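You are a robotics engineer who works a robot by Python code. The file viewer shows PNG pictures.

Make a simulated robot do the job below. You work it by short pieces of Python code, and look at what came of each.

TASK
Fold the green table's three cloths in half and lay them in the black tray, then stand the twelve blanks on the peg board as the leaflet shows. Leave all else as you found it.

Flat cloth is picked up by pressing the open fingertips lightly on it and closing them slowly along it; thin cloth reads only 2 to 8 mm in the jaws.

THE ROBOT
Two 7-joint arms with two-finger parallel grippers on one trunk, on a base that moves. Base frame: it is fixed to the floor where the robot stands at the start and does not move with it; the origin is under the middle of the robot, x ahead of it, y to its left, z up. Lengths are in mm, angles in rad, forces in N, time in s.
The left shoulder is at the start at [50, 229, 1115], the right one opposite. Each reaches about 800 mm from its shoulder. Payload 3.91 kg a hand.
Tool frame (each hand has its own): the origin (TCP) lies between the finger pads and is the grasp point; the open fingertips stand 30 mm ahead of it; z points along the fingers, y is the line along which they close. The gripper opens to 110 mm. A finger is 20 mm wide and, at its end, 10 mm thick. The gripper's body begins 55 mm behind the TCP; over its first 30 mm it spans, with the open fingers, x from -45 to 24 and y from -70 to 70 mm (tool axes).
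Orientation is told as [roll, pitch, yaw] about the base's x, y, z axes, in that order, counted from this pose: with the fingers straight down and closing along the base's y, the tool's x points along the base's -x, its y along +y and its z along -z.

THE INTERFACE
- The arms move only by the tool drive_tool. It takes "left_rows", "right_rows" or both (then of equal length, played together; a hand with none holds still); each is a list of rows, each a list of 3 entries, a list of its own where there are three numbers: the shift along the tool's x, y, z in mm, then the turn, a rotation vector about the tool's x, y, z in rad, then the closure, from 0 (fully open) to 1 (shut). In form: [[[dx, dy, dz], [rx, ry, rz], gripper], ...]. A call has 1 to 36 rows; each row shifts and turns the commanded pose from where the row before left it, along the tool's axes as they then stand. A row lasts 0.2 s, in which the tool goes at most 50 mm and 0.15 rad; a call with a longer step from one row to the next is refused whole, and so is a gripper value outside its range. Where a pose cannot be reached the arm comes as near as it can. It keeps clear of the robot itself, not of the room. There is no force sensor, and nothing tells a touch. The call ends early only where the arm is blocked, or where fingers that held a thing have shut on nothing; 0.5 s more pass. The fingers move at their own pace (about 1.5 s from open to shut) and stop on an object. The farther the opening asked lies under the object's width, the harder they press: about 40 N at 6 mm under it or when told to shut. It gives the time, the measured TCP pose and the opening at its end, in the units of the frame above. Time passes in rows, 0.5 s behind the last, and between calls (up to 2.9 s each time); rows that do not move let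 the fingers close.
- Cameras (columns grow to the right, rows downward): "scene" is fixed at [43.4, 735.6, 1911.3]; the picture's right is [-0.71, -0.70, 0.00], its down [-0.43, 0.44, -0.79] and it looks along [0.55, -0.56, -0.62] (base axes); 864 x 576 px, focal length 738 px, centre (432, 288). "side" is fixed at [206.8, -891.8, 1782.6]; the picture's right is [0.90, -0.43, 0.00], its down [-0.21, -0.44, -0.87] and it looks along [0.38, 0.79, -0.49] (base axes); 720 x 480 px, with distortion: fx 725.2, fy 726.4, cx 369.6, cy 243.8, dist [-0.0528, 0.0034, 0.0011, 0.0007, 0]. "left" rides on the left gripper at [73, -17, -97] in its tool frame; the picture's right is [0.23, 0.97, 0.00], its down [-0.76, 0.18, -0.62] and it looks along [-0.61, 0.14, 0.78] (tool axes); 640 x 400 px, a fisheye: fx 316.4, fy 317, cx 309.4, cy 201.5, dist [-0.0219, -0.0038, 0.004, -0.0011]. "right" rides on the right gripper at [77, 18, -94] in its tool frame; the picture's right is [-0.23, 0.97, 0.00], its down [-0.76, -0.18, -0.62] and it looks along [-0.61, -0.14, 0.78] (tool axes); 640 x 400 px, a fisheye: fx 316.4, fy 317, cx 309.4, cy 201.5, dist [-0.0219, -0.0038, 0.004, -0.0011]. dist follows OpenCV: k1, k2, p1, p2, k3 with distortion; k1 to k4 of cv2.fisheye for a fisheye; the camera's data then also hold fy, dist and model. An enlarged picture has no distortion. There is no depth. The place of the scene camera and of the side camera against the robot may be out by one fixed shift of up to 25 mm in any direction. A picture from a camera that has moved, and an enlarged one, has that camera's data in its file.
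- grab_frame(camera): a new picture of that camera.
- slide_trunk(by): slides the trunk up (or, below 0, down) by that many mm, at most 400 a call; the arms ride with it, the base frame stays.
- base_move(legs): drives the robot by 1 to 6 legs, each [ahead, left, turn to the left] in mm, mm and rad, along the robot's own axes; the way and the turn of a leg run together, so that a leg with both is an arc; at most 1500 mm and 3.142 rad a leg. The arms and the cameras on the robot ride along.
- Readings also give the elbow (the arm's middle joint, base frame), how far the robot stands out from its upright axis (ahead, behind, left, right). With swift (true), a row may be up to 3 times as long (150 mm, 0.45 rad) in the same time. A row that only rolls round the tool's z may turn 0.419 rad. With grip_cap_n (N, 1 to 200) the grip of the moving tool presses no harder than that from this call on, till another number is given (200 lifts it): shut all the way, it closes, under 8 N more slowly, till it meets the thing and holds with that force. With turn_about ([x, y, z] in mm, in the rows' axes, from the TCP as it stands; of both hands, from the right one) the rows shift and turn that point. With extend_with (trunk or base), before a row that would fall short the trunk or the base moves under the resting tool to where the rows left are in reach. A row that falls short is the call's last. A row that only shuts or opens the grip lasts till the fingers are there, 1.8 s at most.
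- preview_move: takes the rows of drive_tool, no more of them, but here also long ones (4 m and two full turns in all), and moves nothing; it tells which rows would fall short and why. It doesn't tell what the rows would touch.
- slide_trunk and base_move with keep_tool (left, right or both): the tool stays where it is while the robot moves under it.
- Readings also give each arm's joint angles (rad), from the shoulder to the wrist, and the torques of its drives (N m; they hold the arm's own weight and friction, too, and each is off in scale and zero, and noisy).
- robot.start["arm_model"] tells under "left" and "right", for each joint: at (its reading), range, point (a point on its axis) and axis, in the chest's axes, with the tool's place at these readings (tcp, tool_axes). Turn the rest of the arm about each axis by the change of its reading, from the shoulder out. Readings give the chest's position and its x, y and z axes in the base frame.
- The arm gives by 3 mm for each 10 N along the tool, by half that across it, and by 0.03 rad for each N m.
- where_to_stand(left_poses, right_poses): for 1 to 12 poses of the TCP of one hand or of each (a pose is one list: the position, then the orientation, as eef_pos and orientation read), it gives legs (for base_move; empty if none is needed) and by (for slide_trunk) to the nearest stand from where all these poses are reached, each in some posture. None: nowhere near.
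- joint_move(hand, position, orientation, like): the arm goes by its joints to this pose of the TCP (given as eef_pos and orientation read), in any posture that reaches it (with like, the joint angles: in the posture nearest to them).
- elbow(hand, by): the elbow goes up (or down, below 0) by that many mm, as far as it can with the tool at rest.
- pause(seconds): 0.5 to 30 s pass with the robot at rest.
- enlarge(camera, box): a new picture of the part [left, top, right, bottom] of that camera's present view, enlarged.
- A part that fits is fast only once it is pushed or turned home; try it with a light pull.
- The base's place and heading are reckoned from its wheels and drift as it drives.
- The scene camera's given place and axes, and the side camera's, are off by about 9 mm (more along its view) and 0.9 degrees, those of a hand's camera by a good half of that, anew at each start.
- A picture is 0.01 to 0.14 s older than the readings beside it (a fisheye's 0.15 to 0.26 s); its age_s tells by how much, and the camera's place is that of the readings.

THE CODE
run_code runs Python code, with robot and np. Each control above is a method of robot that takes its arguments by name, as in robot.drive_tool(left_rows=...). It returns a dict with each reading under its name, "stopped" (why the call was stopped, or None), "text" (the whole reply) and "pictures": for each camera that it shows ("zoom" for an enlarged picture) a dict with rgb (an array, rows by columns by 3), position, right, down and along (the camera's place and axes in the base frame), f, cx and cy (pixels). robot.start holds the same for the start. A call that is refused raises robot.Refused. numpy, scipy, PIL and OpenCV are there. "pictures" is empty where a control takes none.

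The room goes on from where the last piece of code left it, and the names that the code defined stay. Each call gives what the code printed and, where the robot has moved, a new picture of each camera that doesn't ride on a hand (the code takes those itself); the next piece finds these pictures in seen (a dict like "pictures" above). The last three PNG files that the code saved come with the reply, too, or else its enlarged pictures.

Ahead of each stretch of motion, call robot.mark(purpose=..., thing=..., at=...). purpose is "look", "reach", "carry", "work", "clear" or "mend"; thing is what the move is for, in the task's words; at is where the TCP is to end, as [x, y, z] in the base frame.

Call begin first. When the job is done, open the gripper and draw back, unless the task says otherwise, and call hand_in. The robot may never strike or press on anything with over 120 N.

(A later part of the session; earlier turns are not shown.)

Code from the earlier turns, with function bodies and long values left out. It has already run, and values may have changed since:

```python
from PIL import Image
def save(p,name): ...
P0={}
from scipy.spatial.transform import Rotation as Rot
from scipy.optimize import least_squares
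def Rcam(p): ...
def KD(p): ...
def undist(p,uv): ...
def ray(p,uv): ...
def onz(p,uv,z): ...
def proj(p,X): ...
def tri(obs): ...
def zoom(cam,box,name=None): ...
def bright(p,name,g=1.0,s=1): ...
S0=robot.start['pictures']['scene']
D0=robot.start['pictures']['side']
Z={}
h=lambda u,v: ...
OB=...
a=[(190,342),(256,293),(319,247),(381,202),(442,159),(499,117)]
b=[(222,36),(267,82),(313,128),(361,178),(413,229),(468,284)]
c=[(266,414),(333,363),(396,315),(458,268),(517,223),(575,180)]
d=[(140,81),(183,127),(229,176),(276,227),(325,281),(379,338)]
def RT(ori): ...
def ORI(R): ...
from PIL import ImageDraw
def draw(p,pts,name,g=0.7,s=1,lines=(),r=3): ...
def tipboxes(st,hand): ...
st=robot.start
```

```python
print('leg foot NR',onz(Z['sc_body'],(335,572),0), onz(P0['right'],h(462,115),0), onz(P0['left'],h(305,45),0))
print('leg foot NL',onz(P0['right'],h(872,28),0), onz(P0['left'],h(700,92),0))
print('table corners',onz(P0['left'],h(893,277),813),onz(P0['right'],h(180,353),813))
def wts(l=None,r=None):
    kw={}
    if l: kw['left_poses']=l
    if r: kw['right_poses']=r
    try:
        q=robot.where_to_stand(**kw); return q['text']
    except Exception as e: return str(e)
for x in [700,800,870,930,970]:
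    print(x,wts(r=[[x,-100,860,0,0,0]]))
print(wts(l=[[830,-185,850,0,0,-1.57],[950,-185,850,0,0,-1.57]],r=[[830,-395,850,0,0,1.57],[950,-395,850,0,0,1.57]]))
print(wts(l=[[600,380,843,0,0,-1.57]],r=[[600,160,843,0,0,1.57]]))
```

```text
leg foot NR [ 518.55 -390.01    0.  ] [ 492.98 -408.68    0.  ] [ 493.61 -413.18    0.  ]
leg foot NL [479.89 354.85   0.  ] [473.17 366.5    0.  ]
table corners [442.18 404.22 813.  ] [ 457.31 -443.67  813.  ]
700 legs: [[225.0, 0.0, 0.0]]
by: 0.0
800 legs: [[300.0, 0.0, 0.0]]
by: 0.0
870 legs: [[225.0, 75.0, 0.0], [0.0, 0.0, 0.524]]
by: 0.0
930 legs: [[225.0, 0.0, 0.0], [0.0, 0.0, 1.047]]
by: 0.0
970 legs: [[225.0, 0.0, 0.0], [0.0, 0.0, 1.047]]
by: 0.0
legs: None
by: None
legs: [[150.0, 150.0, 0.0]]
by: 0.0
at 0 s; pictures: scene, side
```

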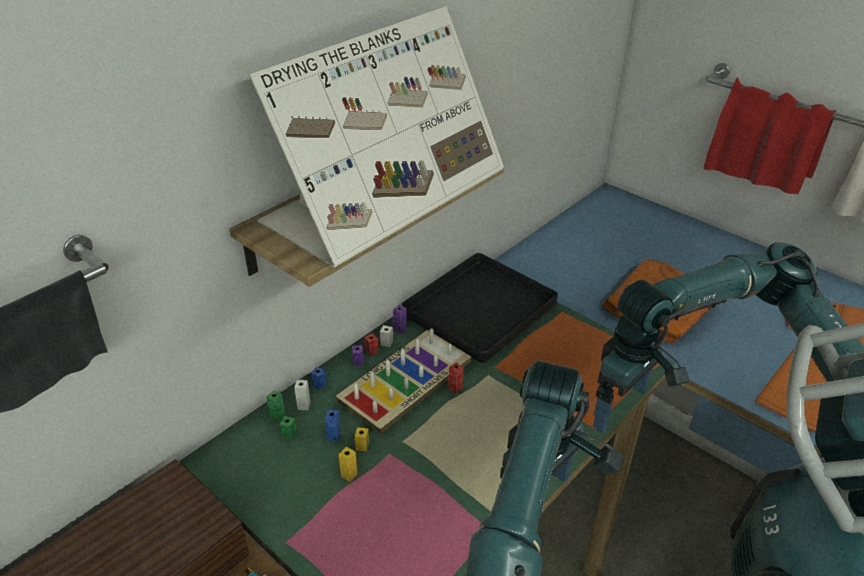

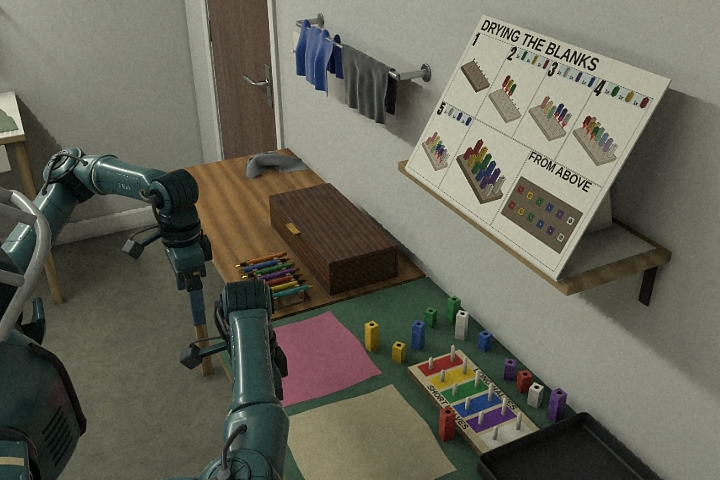

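```python
AM=robot.start['arm_model']
def fk(hand,q,pts=False):
    m=AM[hand]; R=np.eye(3); t=np.zeros(3); P=[];A=[]
    for i in range(7):
        ax=np.array(m['axis'][i]); ax/=np.linalg.norm(ax); p=np.array(m['point'][i])
        P.append(R@p+t); A.append(R@ax)
        Ri=Rot.from_rotvec(ax*(q[i]-m['at'][i])).as_matrix()
        t=t+R@(p-Ri@p); R=R@Ri
    T0=np.array(m['tool_axes']).T; U,_,Vt=np.linalg.svd(T0); T0=U@Vt
    out=(R@np.array(m['tcp'])+t,R@T0)
    return out+(np.array(P),np.array(A)) if pts else out
def ik(hand,p,R,q0,margin=0.03,it=100):
    rg=np.array(AM[hand]['range']); q=np.array(q0,float)
    for _ in range(it):
        pp,RR,P,A=fk(hand,q,True)
        e=np.r_[(p-pp)/200,Rot.from_matrix(R@RR.T).as_rotvec()]
        if np.linalg.norm(e)<1e-3: break
        J=np.vstack([np.cross(A,pp-P).T/200,A.T])
        act=np.ones(7)
        for _2 in range(3):
            Jj=J*act; dq=Jj.T@np.linalg.solve(Jj@Jj.T+0.002*np.eye(6),e)
            bad=((q<=rg[:,0]+margin+1e-6)&(dq<0))|((q>=rg[:,1]-margin-1e-6)&(dq>0))
            if not bad.any(): break
            act[bad]=0
        dq*=min(1,0.3/np.abs(dq).max()); q=np.clip(q+dq,rg[:,0]+margin,rg[:,1]-margin)
    return q,np.linalg.norm(e[:3])*200,np.linalg.norm(e[3:])
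def tochest(p,R,base,cz=1114.8):
    Rz=Rot.from_euler('z',base[2]).as_matrix()
    return Rz.T@(np.array(p,float)-np.array([base[0],base[1],cz])),Rz.T@R
def step_row(p0,R0,p1,R1,g):
    return [[float(x) for x in R0.T@(np.array(p1,float)-p0)],[float(x) for x in Rot.from_matrix(R0.T@R1).as_rotvec()],float(g)]
st=robot.start
def cur(hand,s=None):
    s=s or st
    return np.array(s[hand+'_eef_pos'],float),RT(s[hand+'_orientation'])
def prev(hand,poses):
    p,R=cur(hand); rows=[]
    for P in poses:
        R1=RT(P[3:]); rows.append(step_row(p,R,P[:3],R1,0)); p=np.array(P[:3],float);R=R1
    return robot.preview_move(**{hand+'_rows':rows})['text']
for x in [550,600,620,650]:
    print(x,prev('right',[[x,-229,860,0,0,0]]))
    print(ik('right',*tochest([x,-229,860],RT([0,0,0]),[0,0,0]),st['right_joint angles']))
for hand,y in (('left',150),('right',-150)):
  for yaw in (-1.57,1.57):
    print(hand,yaw,prev(hand,[[500,y,900,0,0,yaw]]))
    print(ik(hand,*tochest([500,y,900],RT([0,0,yaw]),[0,0,0]),st[hand+'_joint angles']))
```

```text
550 every row is in reach
(array([ 1.51,  0.65, -1.69,  1.33, -1.58,  1.41, -2.46]), np.float64(0.0121187779060558), np.float64(3.8729661057357225e-05))
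600 every row is in reach
(array([ 1.5 ,  0.49, -1.67,  1.01, -1.55,  1.43, -2.63]), np.float64(0.010926657342153782), np.float64(3.5468331880432194e-05))
620 every row is in reach
(array([ 1.49,  0.41, -1.66,  0.84, -1.54,  1.43, -2.71]), np.float64(0.13675341044449166), np.float64(0.00021474676071535289))
650 every row is in reach
(array([ 1.48,  0.22, -1.65,  0.45, -1.52,  1.45, -2.91]), np.float64(0.04083443748707651), np.float64(0.0001387974952044614))
left -1.57 left hand would fall short: row 1 (row 1: joint 7 at its end (1 is at the shoulder); short by 93.0 mm and 0.611 rad; another posture of the arm reaches the last pose; with extend_with the robot looks for a place from which the rows are in reach)
(array([ 2.19,  0.33, -2.54,  1.97, -1.69,  0.7 , -2.97]), np.float64(36.24583513949626), np.float64(0.40106356927639863))
left 1.57 every row is in reach
(array([ 1.84,  0.54, -2.04,  1.58, -1.33,  1.25, -0.62]), np.float64(0.005211548872995361), np.float64(2.871966326107742e-05))
right -1.57 every row is in reach
(array([ 1.66,  0.59, -1.77,  1.58, -1.5 ,  1.42, -0.59]), np.float64(0.0316474988591987), np.float64(8.950415484505036e-05))
right 1.57 right hand would fall short: row 1 (row 1: joint 7 at its end (1 is at the shoulder); short by 67.0 mm and 0.593 rad; another posture of the arm reaches the last pose; with extend_with the robot looks for a place from which the rows are in reach)
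(array([ 2.19,  0.33, -2.54,  1.97, -1.69,  0.7 , -2.97]), np.float64(36.24625047475503), np.float64(0.40106030417987437))
at 0 s; pictures: scene, side
```

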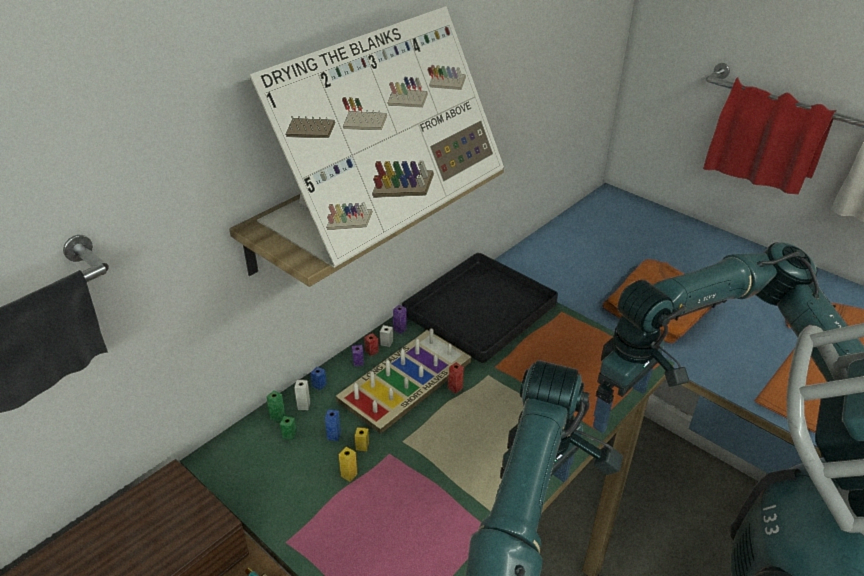

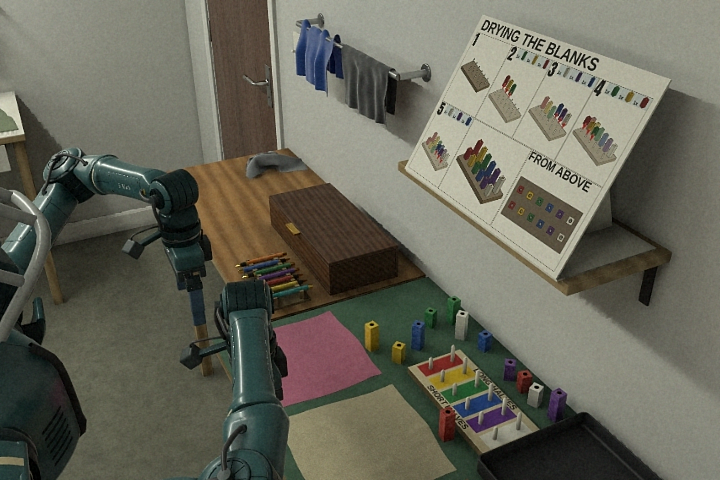

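```python
Z['R_f1']=zoom('right',[140,130,268,210]); Z['R_f2']=zoom('right',[385,90,513,170])
Z['L_f1']=zoom('left',[110,90,238,170]); Z['L_f2']=zoom('left',[370,135,498,215])
def mont(ps,name,g=0.7,cols=2):
    ims=[(np.clip((p['rgb']/255.)**g,0,1)*255).astype(np.uint8) if isinstance(p,dict) else np.array(p) for p in ps]
    H=max(i.shape[0] for i in ims);W=max(i.shape[1] for i in ims); rows=(len(ims)+cols-1)//cols
    M=np.zeros((H*rows,W*cols,3),np.uint8)
    for k,i in enumerate(ims): M[(k//cols)*H:(k//cols)*H+i.shape[0],(k%cols)*W:(k%cols)*W+i.shape[1]]=i[:,:,:3]
    Image.fromarray(M).save(name)
mont([Z['R_f1'],Z['R_f2'],Z['L_f1'],Z['L_f2']],'a1.png',0.6)
print({k:v for k,v in Z['R_f1'].items() if k!='rgb'},Z['R_f1']['rgb'].shape)
Z['R_s']=zoom('right',[100,170,540,330]); Z['L_s']=zoom('left',[70,190,540,350])
mont([Z['R_s'],Z['L_s']],'a2.png',0.6,1)
print({k:v for k,v in Z['R_s'].items() if k!='rgb'})
```

```text
{'position': array([ 328.5,  -78.3, 1137.8]), 'right': array([0.23, 0.97, 0.  ]), 'down': array([ 0.76, -0.18,  0.62]), 'along': array([ 0.61, -0.14, -0.78]), 'f': 1335.1, 'cx': 815.8, 'cy': 471.6, 'age_s': 0.187} (640, 640, 3)
{'position': array([ 328.5,  -78.3, 1137.8]), 'right': array([0.23, 0.97, 0.  ]), 'down': array([ 0.76, -0.18,  0.62]), 'along': array([ 0.61, -0.14, -0.78]), 'f': 346.6, 'cx': 296.5, 'cy': 246.0, 'age_s': 0.187}
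at 0 s; pictures: a1.png, a2.png
```

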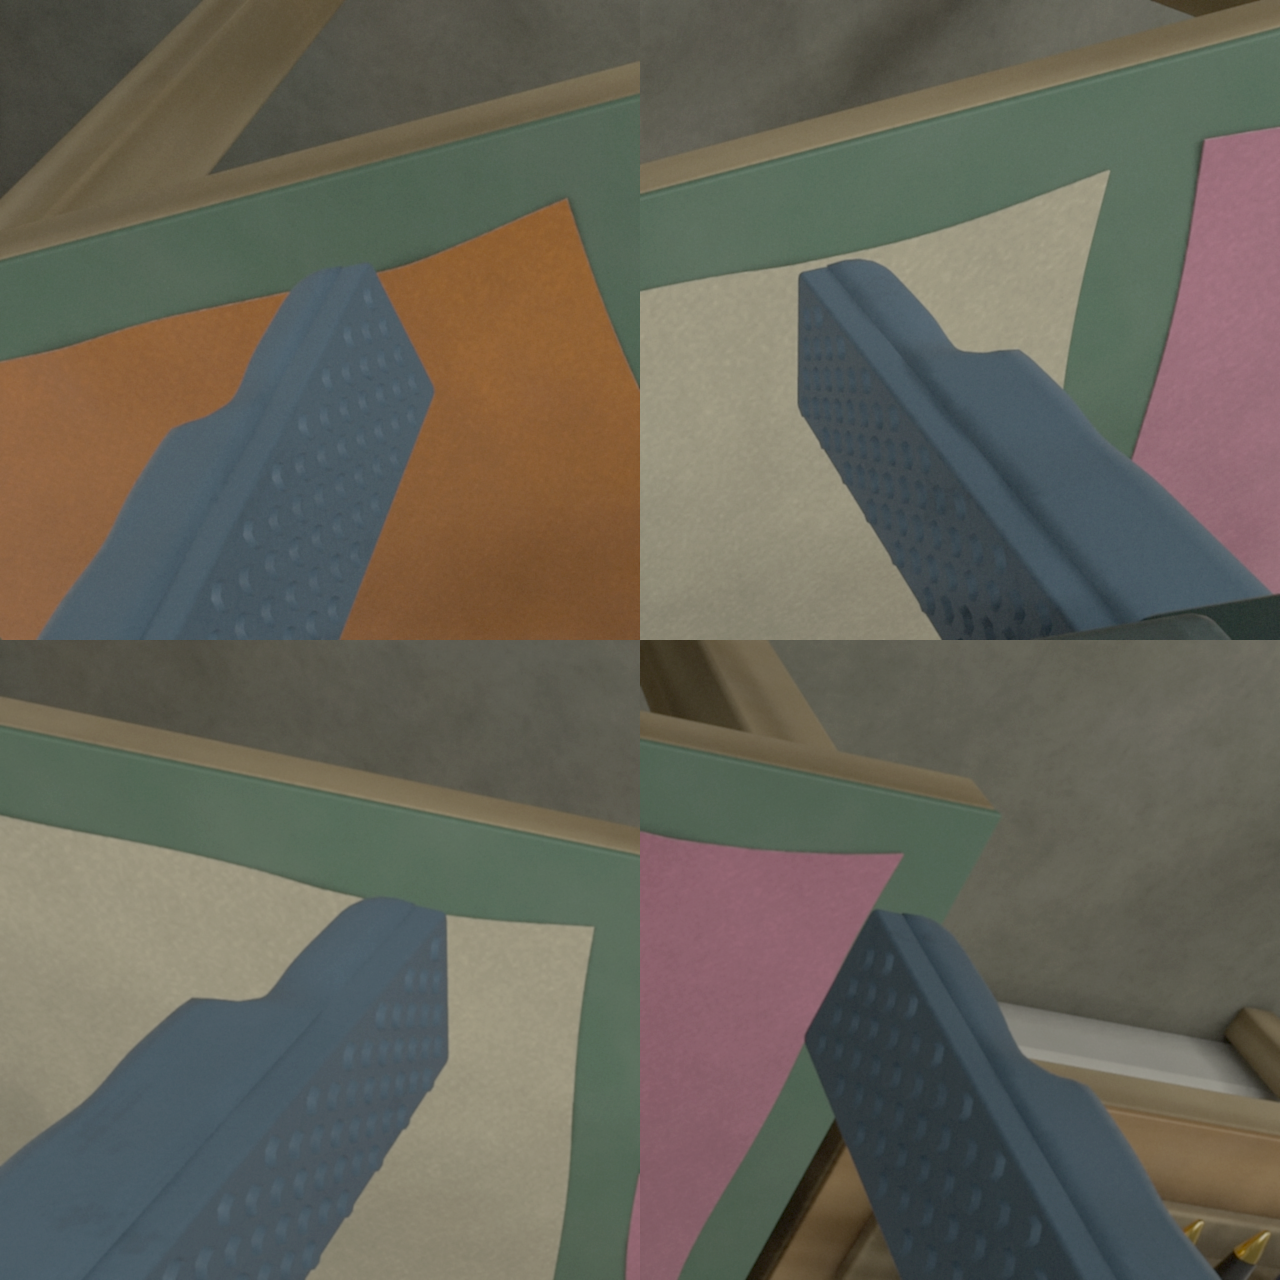

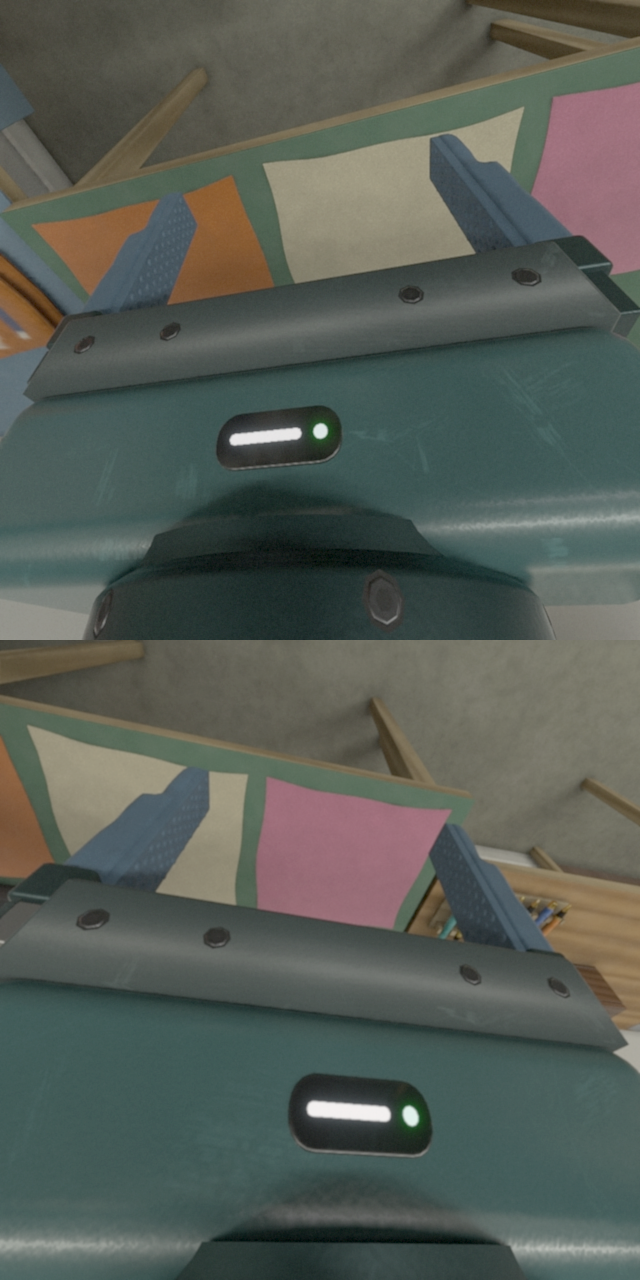

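```python
FULL={'scene':S0,'side':D0,'left':P0['left'],'right':P0['right']}
def zoom_at(cam,uv,half):
    H,W=FULL[cam]['rgb'].shape[:2]; u,v=uv
    l=int(np.clip(u-half,0,W-2*half)); t=int(np.clip(v-half,0,H-2*half))
    return zoom(cam,[l,t,l+2*half,t+2*half])
def crop_at(p,uv,half=40,s=4,g=0.7,label=''):
    u,v=int(round(uv[0])),int(round(uv[1]))
    im=Image.fromarray((np.clip((p['rgb']/255.)**g,0,1)*255).astype(np.uint8)).crop((u-half,v-half,u+half,v+half)).resize((2*half*s,2*half*s),Image.BICUBIC)
    d=ImageDraw.Draw(im); d.text((2,2),label,fill=(255,255,255))
    return im,(u-half,v-half,s)
def base_uv(name,uv):
    cam={'sc':'scene','sd':'side','L0':'left','R0':'right','L_':'left','R_':'right'}[name[:2]]
    o,d=ray(Z[name],uv); return cam,proj(FULL[cam],o+d[0]*1000)
items=[]
for k in ['pink_NR','pink_NL','beige_NL','beige_NR','or_NL']:
    for n,uv in OB[k]: items.append((k,)+base_uv(n,uv))
items+=[('pink_FL','right',h(1185,405)),('or_FR','left',h(22,396)),('or_NR','right',h(211,370)),('tab_NR','right',h(180,353)),('tab_NL','left',h(893,277)),('or_FL','left',h(155,400))]
CR=[];ims=[]
for k,cam,uv in items:
    z=zoom_at(cam,uv,36); o,d=ray(FULL[cam],uv); q=proj(z,o+d[0]*500)
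    im,c=crop_at(z,q,75,2,label=f'{len(CR)} {k} {cam}'); CR.append((k,cam,z,c)); ims.append(im)
mont(ims,'a1.png',cols=4)
```

```text
at 0 s; pictures: a1.png
```

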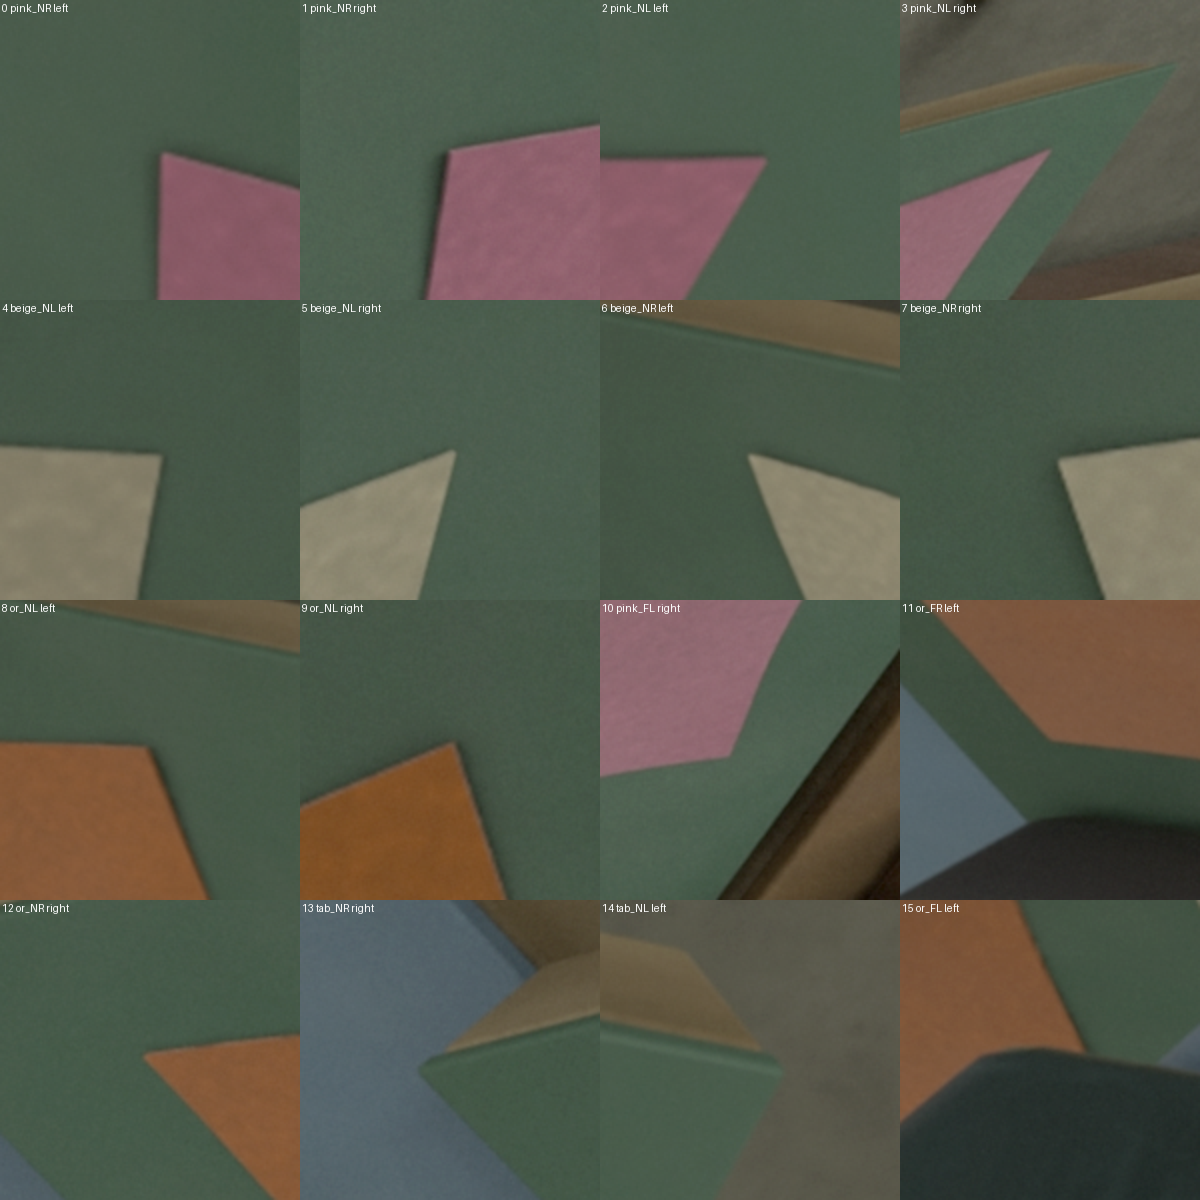

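```python
picks=[(162,152),(449,150),(767,157),(1052,149),(162,455),(456,450),(748,454),(1058,459),(149,747),(455,742),(730,756),(1050,740),(143,1056),(418,1070),(783,1072)]
OBS=[]  # (pic, cam, view, uv, name, sigma px-angle)
VIEW={'L0':('left',)+cur('left',robot.start),'R0':('right',)+cur('right',robot.start)}
def addobs(p,cam,view,uv,name,sig): OBS.append((p,cam,view,undist(p,uv)[0],name,sig))
for i,(u,v) in enumerate(picks):
    k,cam,z,(u0,v0,s)=CR[i]
    uv=((u%300+.5)/s-.5+u0,(v%300+.5)/s-.5+v0)
    addobs(z,cam,cam[0].upper()+'0',uv,k,0.0007)
k,cam,z,(u0,v0,s)=CR[3]; addobs(z,'right','R0',((1176-900)/2+u0,64/2+v0),'tab_NL',0.001)
for k,o in OB.items():
    for n,uv in o:
        if n[:2] in('sc','sd'): addobs(Z[n],'scene' if n[:2]=='sc' else 'side',None,uv,k,0.0004 if n[3:] in('board','left') else 0.0008)
Z['sc_fL']=zoom('scene',[510,410,654,506]); bright(Z['sc_fL'],'a1.png',0.6)
Z['sc_tr2']=zoom('scene',[395,245,565,365]); bright(Z['sc_tr2'],'a2.png',0.5)
Z['sd_tr2']=zoom('side',[470,390,670,480]); bright(Z['sd_tr2'],'a3.png',0.5)
```

```text
at 0 s; pictures: a1.png, a2.png, a3.png
```

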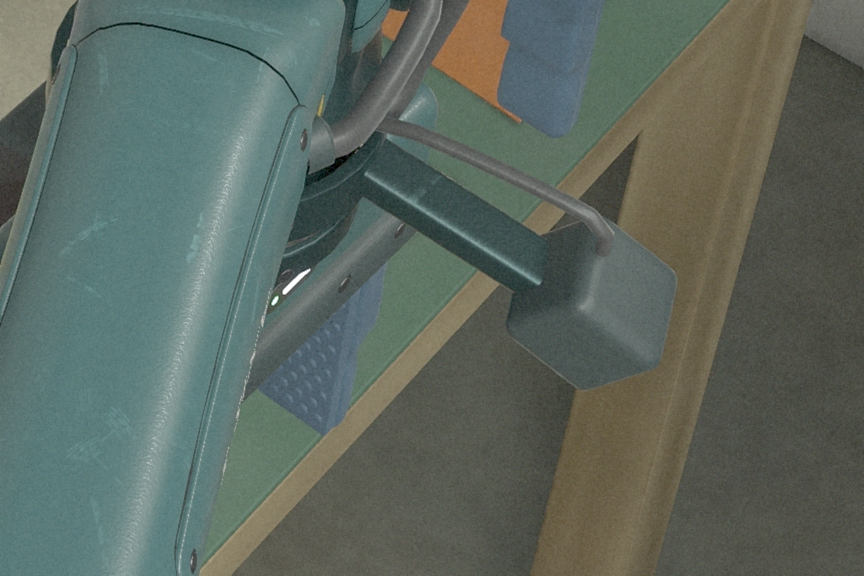

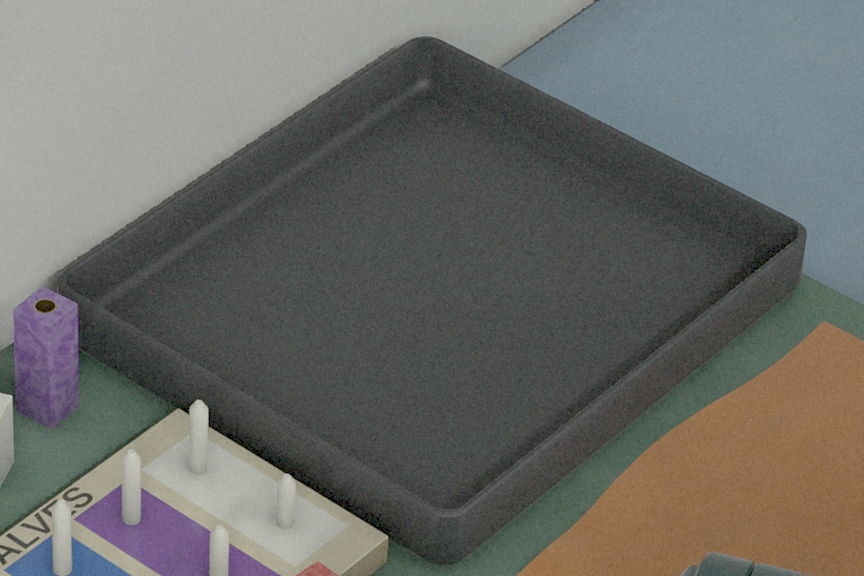

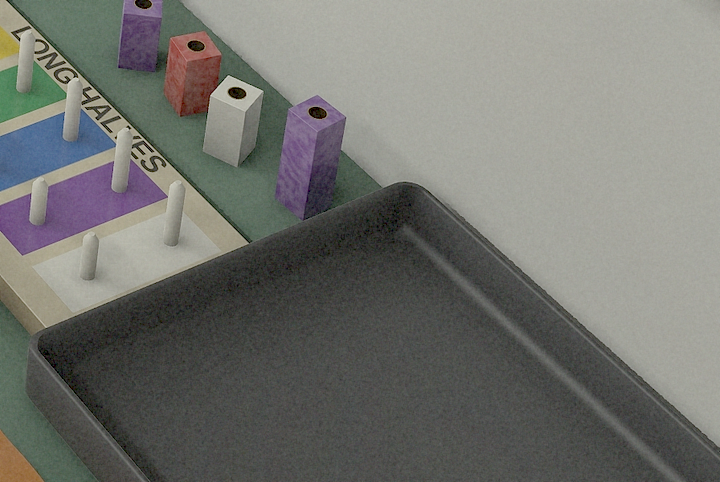

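```python
TOBS=[] # pic,cam,view of camera (or None),dir, view of the tool that bears the feature, feature, sigma
def addt(p,cam,view,uv,tv,feat,sig): TOBS.append((p,cam,view,undist(p,uv)[0],tv,feat,sig))
for n,uv,f in [('R_f1',(375,266),('pad',1,-1,110)),('R_f1',(434,391),('pad',-1,-1,110)),('R_f2',(159,273),('pad',1,1,110)),('R_f2',(159,409),('pad',-1,1,110)),
   ('R_s',(85,344),('scr',-1,'a')),('R_s',(170,331),('scr',-1,'b')),('R_s',(411,294),('scr',1,'b')),('R_s',(526,277),('scr',1,'a')),('R_s',(320,431),('led',))]:
    addt(Z[n],'right','R0',uv,'R0',f,0.002)
for n,uv,f in [('L_f1',(446,273),('pad',1,-1,110)),('L_f1',(448,420),('pad',-1,-1,110)),('L_f2',(236,270),('pad',1,1,110)),('L_f2',(165,397),('pad',-1,1,110)),
   ('L_s',(93,279),('scr',-1,'a')),('L_s',(217,297),('scr',-1,'b')),('L_s',(470,334),('scr',1,'b')),('L_s',(559,347),('scr',1,'a')),('L_s',(411,476),('led',))]:
    addt(Z[n],'left','L0',uv,'L0',f,0.002)
for uv,f in [((444,291),('pad',1,-1,110)),((349,274),('scr',1,'a')),((377,247),('scr',1,'b')),((482,146),('scr',-1,'b')),((443,144),('led',)),((203,307),('fs',-1,1,110)),((235,328),('fs',1,1,110))]:
    addt(Z['sc_fR'],'scene',None,uv,'R0',f,0.0005)
for uv,f in [((323,434),('pad',1,-1,110)),((345,284),('scr',-1,'b')),((400,230),('scr',-1,'a')),((275,300),('led',))]:
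    addt(Z['sc_fL'],'scene',None,uv,'L0',f,0.0005)
for uv,f in [((266,234),('fs',1,-1,110)),((300,226),('fs',-1,-1,110))]:
    addt(Z['sd_fL'],'side',None,uv,'L0',f,0.0005)
addobs(Z['sc_fL'],'scene',None,(523,123),'or_NL',0.001)
addobs(Z['sc_fR'],'scene',None,(609,126),'tab_NR',0.001)
addobs(Z['sc_tr2'],'scene',None,(824,321),'or_FR',0.0005)
MOUNT0={}
for hand,v in(('left','L0'),('right','R0')):
    _,p,R=VIEW[v]; MOUNT0[hand]=(R.T@(FULL[hand]['position']-p),R.T@Rcam(FULL[hand]).T)
print(MOUNT0)
rv=lambda r:Rot.from_rotvec(r).as_matrix()
class BA:
    def __init__(s): s.val={}
    def get(s,k,init):
        if k not in s.val: s.val[k]=np.array(init,float)
        if k not in s.keys: s.keys.append(k)
    def toolpose(s,v,V):
        hand,p,R=VIEW[v][:3]; e=V['v_'+v]; return p+e[:3],rv(e[3:]*1e-3)@R
    def campose(s,cam,view,V):
        e=V['c_'+cam]
        if view is None: return FULL[cam]['position']+e[:3],rv(e[3:]*1e-3)@RC0[cam]
        p,R=s.toolpose(view,V); mp,mR=MOUNT0[cam]
        return p+R@(mp+e[:3]),R@rv(e[3:]*1e-3)@mR
    def feat(s,f,V):
        g=V['g']
        if f[0]=='pad': return np.array([f[1]*g[0],f[2]*f[3]/2,g[1]])
        if f[0]=='scr': return np.array([g[2],f[1]*(g[3] if f[2]=='a' else g[4]),g[5]])
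        if f[0]=='led': return g[6:9]
        if f[0]=='fs': return np.array([f[1]*g[9],f[2]*(f[3]/2+g[10]),g[11]])
    def res(s,V,rep=False):
        r=[];C={}
        def cp(cam,view):
            if (cam,view) not in C: C[cam,view]=s.campose(cam,view,V)
            return C[cam,view]
        for p,cam,view,d,name,sig in OBS:
            o,R=cp(cam,view); c=R.T@(V['p_'+name]-o); n=np.linalg.norm(c); e=(c/n-d)/sig; r.append(e)
            if rep and np.linalg.norm(e)>rep: print(cam,view,name,round(np.linalg.norm(e),1),'sig',round(np.linalg.norm(e)*sig*n,2),'mm')
        for p,cam,view,d,tv,f,sig in TOBS:
            o,R=cp(cam,view); tp,tR=s.toolpose(tv,V); c=R.T@(tp+tR@s.feat(f,V)-o); n=np.linalg.norm(c); e=(c/n-d)/sig; r.append(e)
            if rep and np.linalg.norm(e)>rep: print(cam,view,tv,f,round(np.linalg.norm(e),1),'sig',round(np.linalg.norm(e)*sig*n,2),'mm')
        for cam in('scene','side'): r.append(V['c_'+cam]/[14,14,14,12,12,12])
        for cam in('left','right'): r.append(V['c_'+cam]/[5,5,5,7,7,7])
        for v in s.views: r.append(V['v_'+v]/(VIEW[v][3] if len(VIEW[v])>3 else np.array([2.2,2.2,2.2,5,5,5])))
        r.append((V['g']-G0)/GS)
        zz=V['z']
        for k in s.pts:
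            X=V['p_'+k]
            if k.split('_')[0] in('pink','beige','or'): r.append([(X[2]-zz[0]-1.5)/0.8])
            elif k.startswith('tab'): r.append([(X[2]-zz[0])/1.0])
            elif len(k)==2: r.append([(X[2]-zz[1 if k[1]=='L' else 2])/0.2])
            elif k.startswith('peg'): r.append([(X[2]-zz[3 if k[-1]=='L' else 4])/0.3])
            elif k.startswith('board'): r.append([(X[2]-zz[5])/0.3])
        return np.concatenate(r)
    def solve(s):
        s.keys=[]
        for c in FULL: s.get('c_'+c,np.zeros(6))
        s.views=sorted({o[2] for o in OBS if o[2]}|{o[4] for o in TOBS})
        for v in s.views: s.get('v_'+v,np.zeros(6))
        s.get('g',G0); s.get('z',[812,877,854,871,859,829])
        s.pts=sorted({o[4] for o in OBS})
        for k in s.pts:
            if 'p_'+k not in s.val:
                o=[x for x in OBS if x[4]==k][0]; pos,R=s.campose(o[1],o[2],s.val); d=R@o[3]
                s.val['p_'+k]=pos+d*(830-pos[2])/d[2]
            s.get('p_'+k,None)
        ix=np.cumsum([0]+[len(s.val[k]) for k in s.keys])
        un=lambda x:{k:x[ix[i]:ix[i+1]] for i,k in enumerate(s.keys)}
        sol=least_squares(lambda x:s.res(un(x)),np.concatenate([s.val[k] for k in s.keys]),loss='soft_l1',f_scale=2,max_nfev=25)
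        s.val.update({k:v.copy() for k,v in un(sol.x).items()})
        s.sd=un(np.sqrt(np.diag(np.linalg.pinv(sol.jac.T@sol.jac)))); print('cost',sol.cost,len(sol.fun))
RC0={c:Rcam(FULL[c]).T for c in('scene','side')}
G0=np.array([9.8,30,22,48,28,-62,22,8,-85,6,18,-35.]); GS=np.array([.4,.3,3,20,20,10,10,20,20,5,10,20.])
ba=BA(); ba.solve(); ba.res(ba.val,2)
for k in ba.keys: print(k,ba.val[k],ba.sd[k] if k[0]!='p' else '')
```

```text
{'left': (array([ 72.41, -17.48, -97.22]), array([[ 0.23, -0.76, -0.61],
       [ 0.97,  0.18,  0.14],
       [ 0.  , -0.62,  0.78]])), 'right': (array([ 77.  ,  17.59, -93.58]), array([[-0.23, -0.76, -0.61],
       [ 0.97, -0.18, -0.14],
       [ 0.  , -0.62,  0.78]]))}
cost 2178.0186947926145 427
left L0 or_FR 3.9 sig 2.21 mm
side None gL 15.0 sig 9.97 mm
side None wL 17.1 sig 11.09 mm
side None bS 8.7 sig 5.58 mm
side None gS 11.3 sig 7.49 mm
side None bL 19.0 sig 12.02 mm
side None yS 7.9 sig 4.86 mm
side None yL 19.0 sig 11.93 mm
side None pS 7.4 sig 4.54 mm
side None rS 6.3 sig 3.83 mm
side None wS 6.0 sig 3.54 mm
side None pL 27.5 sig 16.04 mm
scene None rL 2.1 sig 1.31 mm
side None rL 30.2 sig 16.61 mm
side None pink_FR 41.6 sig 50.54 mm
scene None pink_FL 38.3 sig 40.5 mm
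side None pink_FL 27.4 sig 36.42 mm
side None beige_FL 42.3 sig 50.57 mm
side None beige_FR 48.8 sig 52.09 mm
side None or_FL 47.7 sig 50.44 mm
scene None or_FR 15.4 sig 21.18 mm
side None board_NL 52.4 sig 31.81 mm
side None board_FL 55.7 sig 35.05 mm
side None peg_rL 11.6 sig 7.09 mm
side None peg_yL 12.5 sig 7.54 mm
side None peg_gL 14.4 sig 8.49 mm
side None peg_bL 16.4 sig 9.53 mm
side None peg_pL 17.7 sig 10.07 mm
side None peg_wL 18.2 sig 10.2 mm
scene None or_NL 7.5 sig 11.17 mm
scene None tab_NR 8.2 sig 13.46 mm
scene None or_FR 25.0 sig 21.59 mm
right R0 R0 ('pad', 1, -1, 110) 2.4 sig 0.83 mm
right R0 R0 ('pad', 1, 1, 110) 3.2 sig 1.03 mm
right R0 R0 ('pad', -1, 1, 110) 2.6 sig 0.88 mm
left L0 L0 ('pad', 1, -1, 110) 2.4 sig 0.69 mm
left L0 L0 ('pad', -1, -1, 110) 2.2 sig 0.69 mm
scene None R0 ('pad', 1, -1, 110) 3.1 sig 2.01 mm
scene None R0 ('scr', 1, 'a') 2.8 sig 1.65 mm
scene None R0 ('scr', 1, 'b') 6.4 sig 3.81 mm
scene None R0 ('fs', -1, 1, 110) 11.5 sig 6.81 mm
scene None R0 ('fs', 1, 1, 110) 11.1 sig 6.58 mm
scene None L0 ('pad', 1, -1, 110) 9.5 sig 5.25 mm
scene None L0 ('scr', -1, 'b') 8.2 sig 4.17 mm
scene None L0 ('scr', -1, 'a') 8.5 sig 4.36 mm
scene None L0 ('led',) 8.5 sig 4.15 mm
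side None L0 ('fs', 1, -1, 110) 23.7 sig 14.42 mm
side None L0 ('fs', -1, -1, 110) 24.6 sig 15.0 mm
c_scene [-2.55 -3.88 10.62  1.56  2.74  3.78] [6.41 7.06 9.13 4.7  5.77 5.33]
c_side [ -0.18 -13.48  -0.53 -12.96   2.8  -10.99] [ 9.07 11.47 10.52  6.29  6.42  7.15]
c_left [-2.5   1.87  4.71  5.54 -2.67  0.23] [0.6  0.33 3.38 1.97 4.46 2.35]
c_right [ -2.74  -2.07 -11.16   1.8    2.78   1.57] [0.66 0.36 3.38 2.1  4.52 2.47]
v_L0 [  2.53   3.1  -10.74  -6.    -1.6   -0.26] [1.88 2.67 3.76 4.16 4.03 3.71]
v_R0 [ 0.39  7.75 -4.3   1.55  3.99 -1.46] [1.8  3.57 3.33 3.76 4.27 3.75]
g [  9.39  34.36  20.13  47.46  26.06 -56.5   21.99   6.69 -81.59   5.54  20.16 -34.98] [0.14 3.4  0.71 0.57 0.33 3.42 0.83 0.17 3.39 0.77 2.77 5.72]
z [826.16 839.39 831.62 839.25 834.59 827.87] [ 6.62  8.26  7.97  7.92  7.66 18.66]
p_bL [865.66 175.74 839.4 ] 
p_bS [985.31 115.03 830.75] 
p_beige_FL [723.93 119.83 827.72] 
p_beige_FR [ 723.18 -126.47  827.81] 
p_beige_NL [469.62 102.37 826.48] 
p_beige_NR [ 466.7  -139.34  827.46] 
p_board_FL [904.78 132.2  827.8 ] 
p_board_NL [778.99 126.7  827.75] 
p_gL [986.57 225.1  839.37] 
p_gS [919.79 241.79 830.74] 
p_or_FL [ 729.39 -153.51  827.82] 
p_or_FR [ 723.45 -413.03  826.8 ] 
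p_or_NL [ 471.38 -172.86  827.02] 
p_or_NR [ 474.6  -408.07  830.01] 
p_pL [1005.28 -136.13  839.39] 
p_pS [978.38  11.67 830.75] 
p_peg_bL [902.11 -48.55 839.29] 
p_peg_bS [841.34 -46.32 834.66] 
p_peg_gL [900.24  -3.08 839.28] 
p_peg_gS [840.26  -1.4  834.56] 
p_peg_pL [903.31 -94.1  839.3 ] 
p_peg_pS [842.43 -90.83 834.65] 
p_peg_rL [895.84  87.42 839.25] 
p_peg_rS [837.34  88.72 834.44] 
p_peg_wL [ 905.52 -139.11  839.31] 
p_peg_wS [ 843.94 -136.07  834.62] 
p_peg_yL [898.26  41.71 839.27] 
p_peg_yS [838.59  43.47 834.59] 
p_pink_FL [693.73 364.95 832.63] 
p_pink_FR [719.6  156.23 827.7 ] 
p_pink_NL [457.46 368.04 826.49] 
p_pink_NR [467.21 125.37 826.58] 
p_rL [783.   -89.21 839.45] 
p_rS [983.79 -32.44 830.75] 
p_tab_NL [439.16 391.82 825.23] 
p_tab_NR [ 454.79 -432.38  830.45] 
p_wL [973.4  168.57 839.38] 
p_wS [981.06 -74.85 830.75] 
p_yL [770.76 216.72 839.42] 
p_yS [795.89 159.5  830.79]
at 0 s; pictures: none, as the robot has not moved
```

```python
def solve(s,its=8,hub=3.0):
    s.keys=[]
    for c in FULL: s.get('c_'+c,np.zeros(6))
    s.views=sorted({o[2] for o in OBS if o[2]}|{o[4] for o in TOBS}|{o[2] for o in TOBS if o[2]})
    for v in s.views: s.get('v_'+v,np.zeros(6))
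    s.get('g',G0); s.get('z',[812,877,854,871,859,829])
    s.pts=sorted({o[4] for o in OBS})
    for k in s.pts:
        if 'p_'+k not in s.val:
            os_=[x for x in OBS if x[4]==k]; A=np.diag([0,0,1e-3]); b=np.array([0,0,813e-3])
            for o in os_:
                pos,R=s.campose(o[1],o[2],s.val); d=R@o[3]; M=np.eye(3)-np.outer(d,d); A=A+M; b=b+M@pos
            s.val['p_'+k]=np.linalg.solve(A,b)
        s.get('p_'+k,None)
    ix=np.cumsum([0]+[len(s.val[k]) for k in s.keys])
    un=lambda x:{k:x[ix[i]:ix[i+1]] for i,k in enumerate(s.keys)}
    x=np.concatenate([s.val[k] for k in s.keys]); f=lambda x:s.res(un(x))
    for it in range(its):
        r=f(x); J=np.stack([(f(x+1e-3*e)-r)/1e-3 for e in np.eye(len(x))],1)
        w=np.ones(len(r)) if it<2 else np.sqrt(np.minimum(1,hub/np.maximum(np.abs(r),1e-9)))
        dx=np.linalg.lstsq(J*w[:,None],-r*w,rcond=None)[0]; x=x+dx
        if it>2 and np.abs(dx).max()<0.02: break
    s.val.update({k:v.copy() for k,v in un(x).items()})
    s.sd=un(np.sqrt(np.diag(np.linalg.pinv(J.T@J)))); print('cost',0.5*(f(x)**2).sum(),len(r),it)
BA.solve=solve
ba=BA(); ba.solve(); ba.res(ba.val,2)
for k in ba.keys: print(k,ba.val[k],ba.sd[k] if k[0]!='p' else '')
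```

```text
cost 52.14634536057733 427 5
scene None R0 ('pad', 1, -1, 110) 2.8 sig 1.81 mm
scene None R0 ('scr', 1, 'b') 6.4 sig 3.79 mm
c_scene [ 15.21 -10.9   12.58  -2.4    8.19 -12.92] [4.05 4.78 5.55 2.5  2.45 3.41]
c_side [-2.05  1.76  7.84 -7.51  4.35 -2.49] [4.78 6.74 5.73 2.16 2.56 3.9 ]
c_left [-2.33  2.05  0.88  4.14 -4.6  -1.92] [0.45 0.23 0.47 1.42 3.38 2.02]
c_right [ -2.13  -2.28 -14.52   4.08  -5.3    2.4 ] [0.49 0.28 0.48 1.65 3.39 2.12]
v_L0 [ 1.24 -0.43 -2.9  -5.37 -1.71  3.42] [1.62 1.73 1.62 2.41 3.26 3.4 ]
v_R0 [-1.56  0.66  2.4  -0.63 -0.21  2.33] [1.62 1.72 1.65 2.6  3.31 3.43]
g [  9.46  30.06  21.76  46.16  25.39 -61.56  23.27   6.48 -85.81   5.57  18.83 -49.5 ] [0.12 0.3  0.48 0.37 0.21 0.49 0.58 0.14 0.44 0.31 1.76 1.56]
z [826.18 888.97 866.8  884.04 872.17 841.17] [2.81 2.58 2.72 2.59 2.62 2.83]
p_bL [830.46 176.5  888.99] 
p_bS [955.6  110.24 866.81] 
p_beige_FL [727.29  94.9  827.52] 
p_beige_FR [ 724.45 -153.53  827.68] 
p_beige_NL [474.21  98.86 827.59] 
p_beige_NR [ 472.74 -150.21  827.89] 
p_board_FL [896.67 114.68 841.14] 
p_board_NL [771.76 111.35 841.21] 
p_gL [945.72 222.09 888.98] 
p_gS [893.9  233.7  866.79] 
p_or_FL [ 729.6  -179.55  828.05] 
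p_or_FR [ 735.67 -427.76  827.5 ] 
p_or_NL [ 477.76 -184.99  827.37] 
p_or_NR [ 483.85 -433.05  827.68] 
p_pL [ 959.43 -124.28  888.98] 
p_pS [948.04   9.86 866.78] 
p_peg_bL [865.3  -42.31 884.03] 
p_peg_bS [813.68 -44.18 872.21] 
p_peg_gL [864.49   1.46 884.05] 
p_peg_gS [812.71  -0.3  872.15] 
p_peg_pL [866.41 -86.2  884.09] 
p_peg_pS [814.66 -87.75 872.19] 
p_peg_rL [861.79  88.69 884.07] 
p_peg_rS [810.12  87.64 872.13] 
p_peg_wL [ 868.03 -130.03  884.01] 
p_peg_wS [ 816.04 -131.98  872.12] 
p_peg_yL [863.23  44.52 884.01] 
p_peg_yS [811.19  43.51 872.24] 
p_pink_FL [713.26 381.28 828.32] 
p_pink_FR [723.25 131.54 827.45] 
p_pink_NL [460.32 371.6  827.6 ] 
p_pink_NR [471.6  122.44 827.72] 
p_rL [749.01 -77.15 888.96] 
p_rS [952.57 -32.83 866.79] 
p_tab_NL [441.52 396.41 825.88] 
p_tab_NR [ 463.64 -460.55  826.2 ] 
p_wL [932.67 168.17 888.98] 
p_wS [949.88 -74.08 866.79] 
p_yL [741.24 216.75 888.96] 
p_yS [773.28 155.65 866.83]
at 0 s; pictures: none, as the robot has not moved
```

```python
TOBS[:]=[o for o in TOBS if not(o[1]=='scene' and o[5]==('scr',1,'b'))]
ba.solve()
def fixp(p,cam,view=None):
    o,R=ba.campose(cam,view,ba.val); q=dict(p); q['position']=o; q['right'],q['down'],q['along']=R.T; return q
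def F(n): return fixp(Z[n],'scene' if n[:2]=='sc' else 'side')
W=lambda k:ba.val['p_'+k]
ZT=ba.val['z'][0]; print(ba.val['z'])
a=F('sc_tr2'); b=F('sd_tr2')
# rim lines: fit tray box (outer) to rim points
pa={'far':[(100,233),(250,133),(390,47)],'right':[(460,48),(600,118),(780,207)],'near':[(790,250),(640,370),(480,500)],'left':[(410,502),(250,402),(100,309)]}
pb={'left':[(60,324),(220,255),(380,187)],'far':[(440,200),(570,322),(700,438)],'near':[(35,355),(80,415),(125,475)]}
for zr in (850,856,862):
    print(zr)
    for k in pa: print(' ',k,onz(a,pa[k],zr)[:,:2].round(0).tolist(), onz(b,pb[k],zr)[:,:2].round(0).tolist() if k in pb else '')
print('bottom near',onz(a,[(480,548),(640,416),(790,294)],ZT))
print('bottom left',onz(a,[(420,555),(100,363)],ZT))
print('floor corner FR',onz(a,(423,88),ZT+4),'FL',onz(b,(403,230),ZT+4))
s=fixp(S0,'scene'); d=fixp(D0,'side')
for n,o in {'shelf_NL':[(s,(309,283)),(d,(398,163))],'shelf_NR':[(s,(504,167)),(d,(566,282))]}.items(): print(n,*tri(o))
print('wall',onz(s,[(180,460),(260,402)],ZT))
c=F('sd_tray'); print('shelf NR bottom/top',[onz(c,(390,138),z) for z in (1220,1230)],[onz(c,(390,120),z) for z in (1240,1250)])
```

```text
cost 28.150077790160708 424 3
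[825.43 888.29 866.1  883.36 871.47 840.45]
850
  far [[1014.0, -213.0], [1016.0, -323.0], [1015.0, -428.0]] [[1008.0, -174.0], [1008.0, -268.0], [1011.0, -350.0]]
  right [[988.0, -452.0], [898.0, -456.0], [789.0, -460.0]] 
  near [[766.0, -437.0], [763.0, -316.0], [759.0, -197.0]] [[759.0, -172.0], [758.0, -213.0], [757.0, -251.0]]
  left [[781.0, -174.0], [877.0, -174.0], [973.0, -173.0]] [[782.0, -161.0], [881.0, -157.0], [986.0, -153.0]]
856
  far [[1008.0, -208.0], [1011.0, -317.0], [1010.0, -421.0]] [[1002.0, -179.0], [1003.0, -272.0], [1005.0, -353.0]]
  right [[983.0, -446.0], [894.0, -449.0], [785.0, -454.0]] 
  near [[762.0, -430.0], [759.0, -310.0], [755.0, -192.0]] [[756.0, -177.0], [754.0, -217.0], [753.0, -255.0]]
  left [[777.0, -169.0], [872.0, -169.0], [968.0, -168.0]] [[778.0, -165.0], [876.0, -161.0], [981.0, -158.0]]
862
  far [[1003.0, -203.0], [1006.0, -311.0], [1004.0, -415.0]] [[997.0, -183.0], [997.0, -276.0], [1000.0, -357.0]]
  right [[978.0, -439.0], [889.0, -443.0], [781.0, -447.0]] 
  near [[758.0, -424.0], [755.0, -305.0], [751.0, -187.0]] [[752.0, -181.0], [751.0, -221.0], [750.0, -260.0]]
  left [[772.0, -164.0], [868.0, -164.0], [963.0, -163.0]] [[774.0, -170.0], [872.0, -166.0], [976.0, -162.0]]
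bottom near [[ 754.94 -194.3   825.43]
 [ 758.69 -314.16  825.43]
 [ 761.74 -435.57  825.43]]
bottom left [[ 771.21 -172.21  825.43]
 [ 965.7  -165.11  825.43]]
floor corner FR [ 996.85 -434.19  829.43] FL [ 992.62 -167.28  829.43]
shelf_NL [ 795.19  217.38 1241.97] [2.07 2.07]
shelf_NR [ 806.67 -256.69 1248.43] [3.15 3.15]
wall [[ 992.6   410.97  825.43]
 [1005.77  222.03  825.43]]
shelf NR bottom/top [array([ 823.12, -248.33, 1220.  ]), array([ 812.3, -259.6, 1230. ])] [array([ 817.24, -251.41, 1240.  ]), array([ 806.14, -263.03, 1250.  ])]
at 0 s; pictures: none, as the robot has not moved
```

```python
print('far free',wts(l=[[300,1400,1000,0,0,0]]).replace('\n',' '))
for xl,yl,xr,yr in [(780,150,780,-300),(800,100,800,-400),(800,50,800,-450),(750,-50,750,-500),(820,230,820,-230),(850,230,850,-230),(880,230,880,-230),(800,300,800,-100),(800,400,800,-50)]:
    print((xl,yl,xr,yr),wts(l=[[xl,yl,930,0,0,0.6]],r=[[xr,yr,930,0,0,-0.6]]).replace('\n',' '))
```

```text
far free legs: [[75.0, 750.0, 0.0]] by: 0.0
(780, 150, 780, -300) legs: [[300.0, 0.0, 0.0]] by: 0.0
(800, 100, 800, -400) legs: [[300.0, 0.0, 0.0]] by: 0.0
(800, 50, 800, -450) legs: [[300.0, -75.0, 0.0]] by: 0.0
(750, -50, 750, -500) legs: [[300.0, -75.0, 0.0]] by: 0.0
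(820, 230, 820, -230) legs: [[300.0, 0.0, 0.0]] by: 0.0
(850, 230, 850, -230) legs: [[300.0, 0.0, 0.0]] by: 0.0
(880, 230, 880, -230) legs: [[300.0, 0.0, 0.0]] by: 0.0
(800, 300, 800, -100) legs: [[300.0, 0.0, 0.0]] by: 0.0
(800, 400, 800, -50) legs: [[300.0, 0.0, 0.0]] by: 0.0
at 0 s; pictures: scene, side
```

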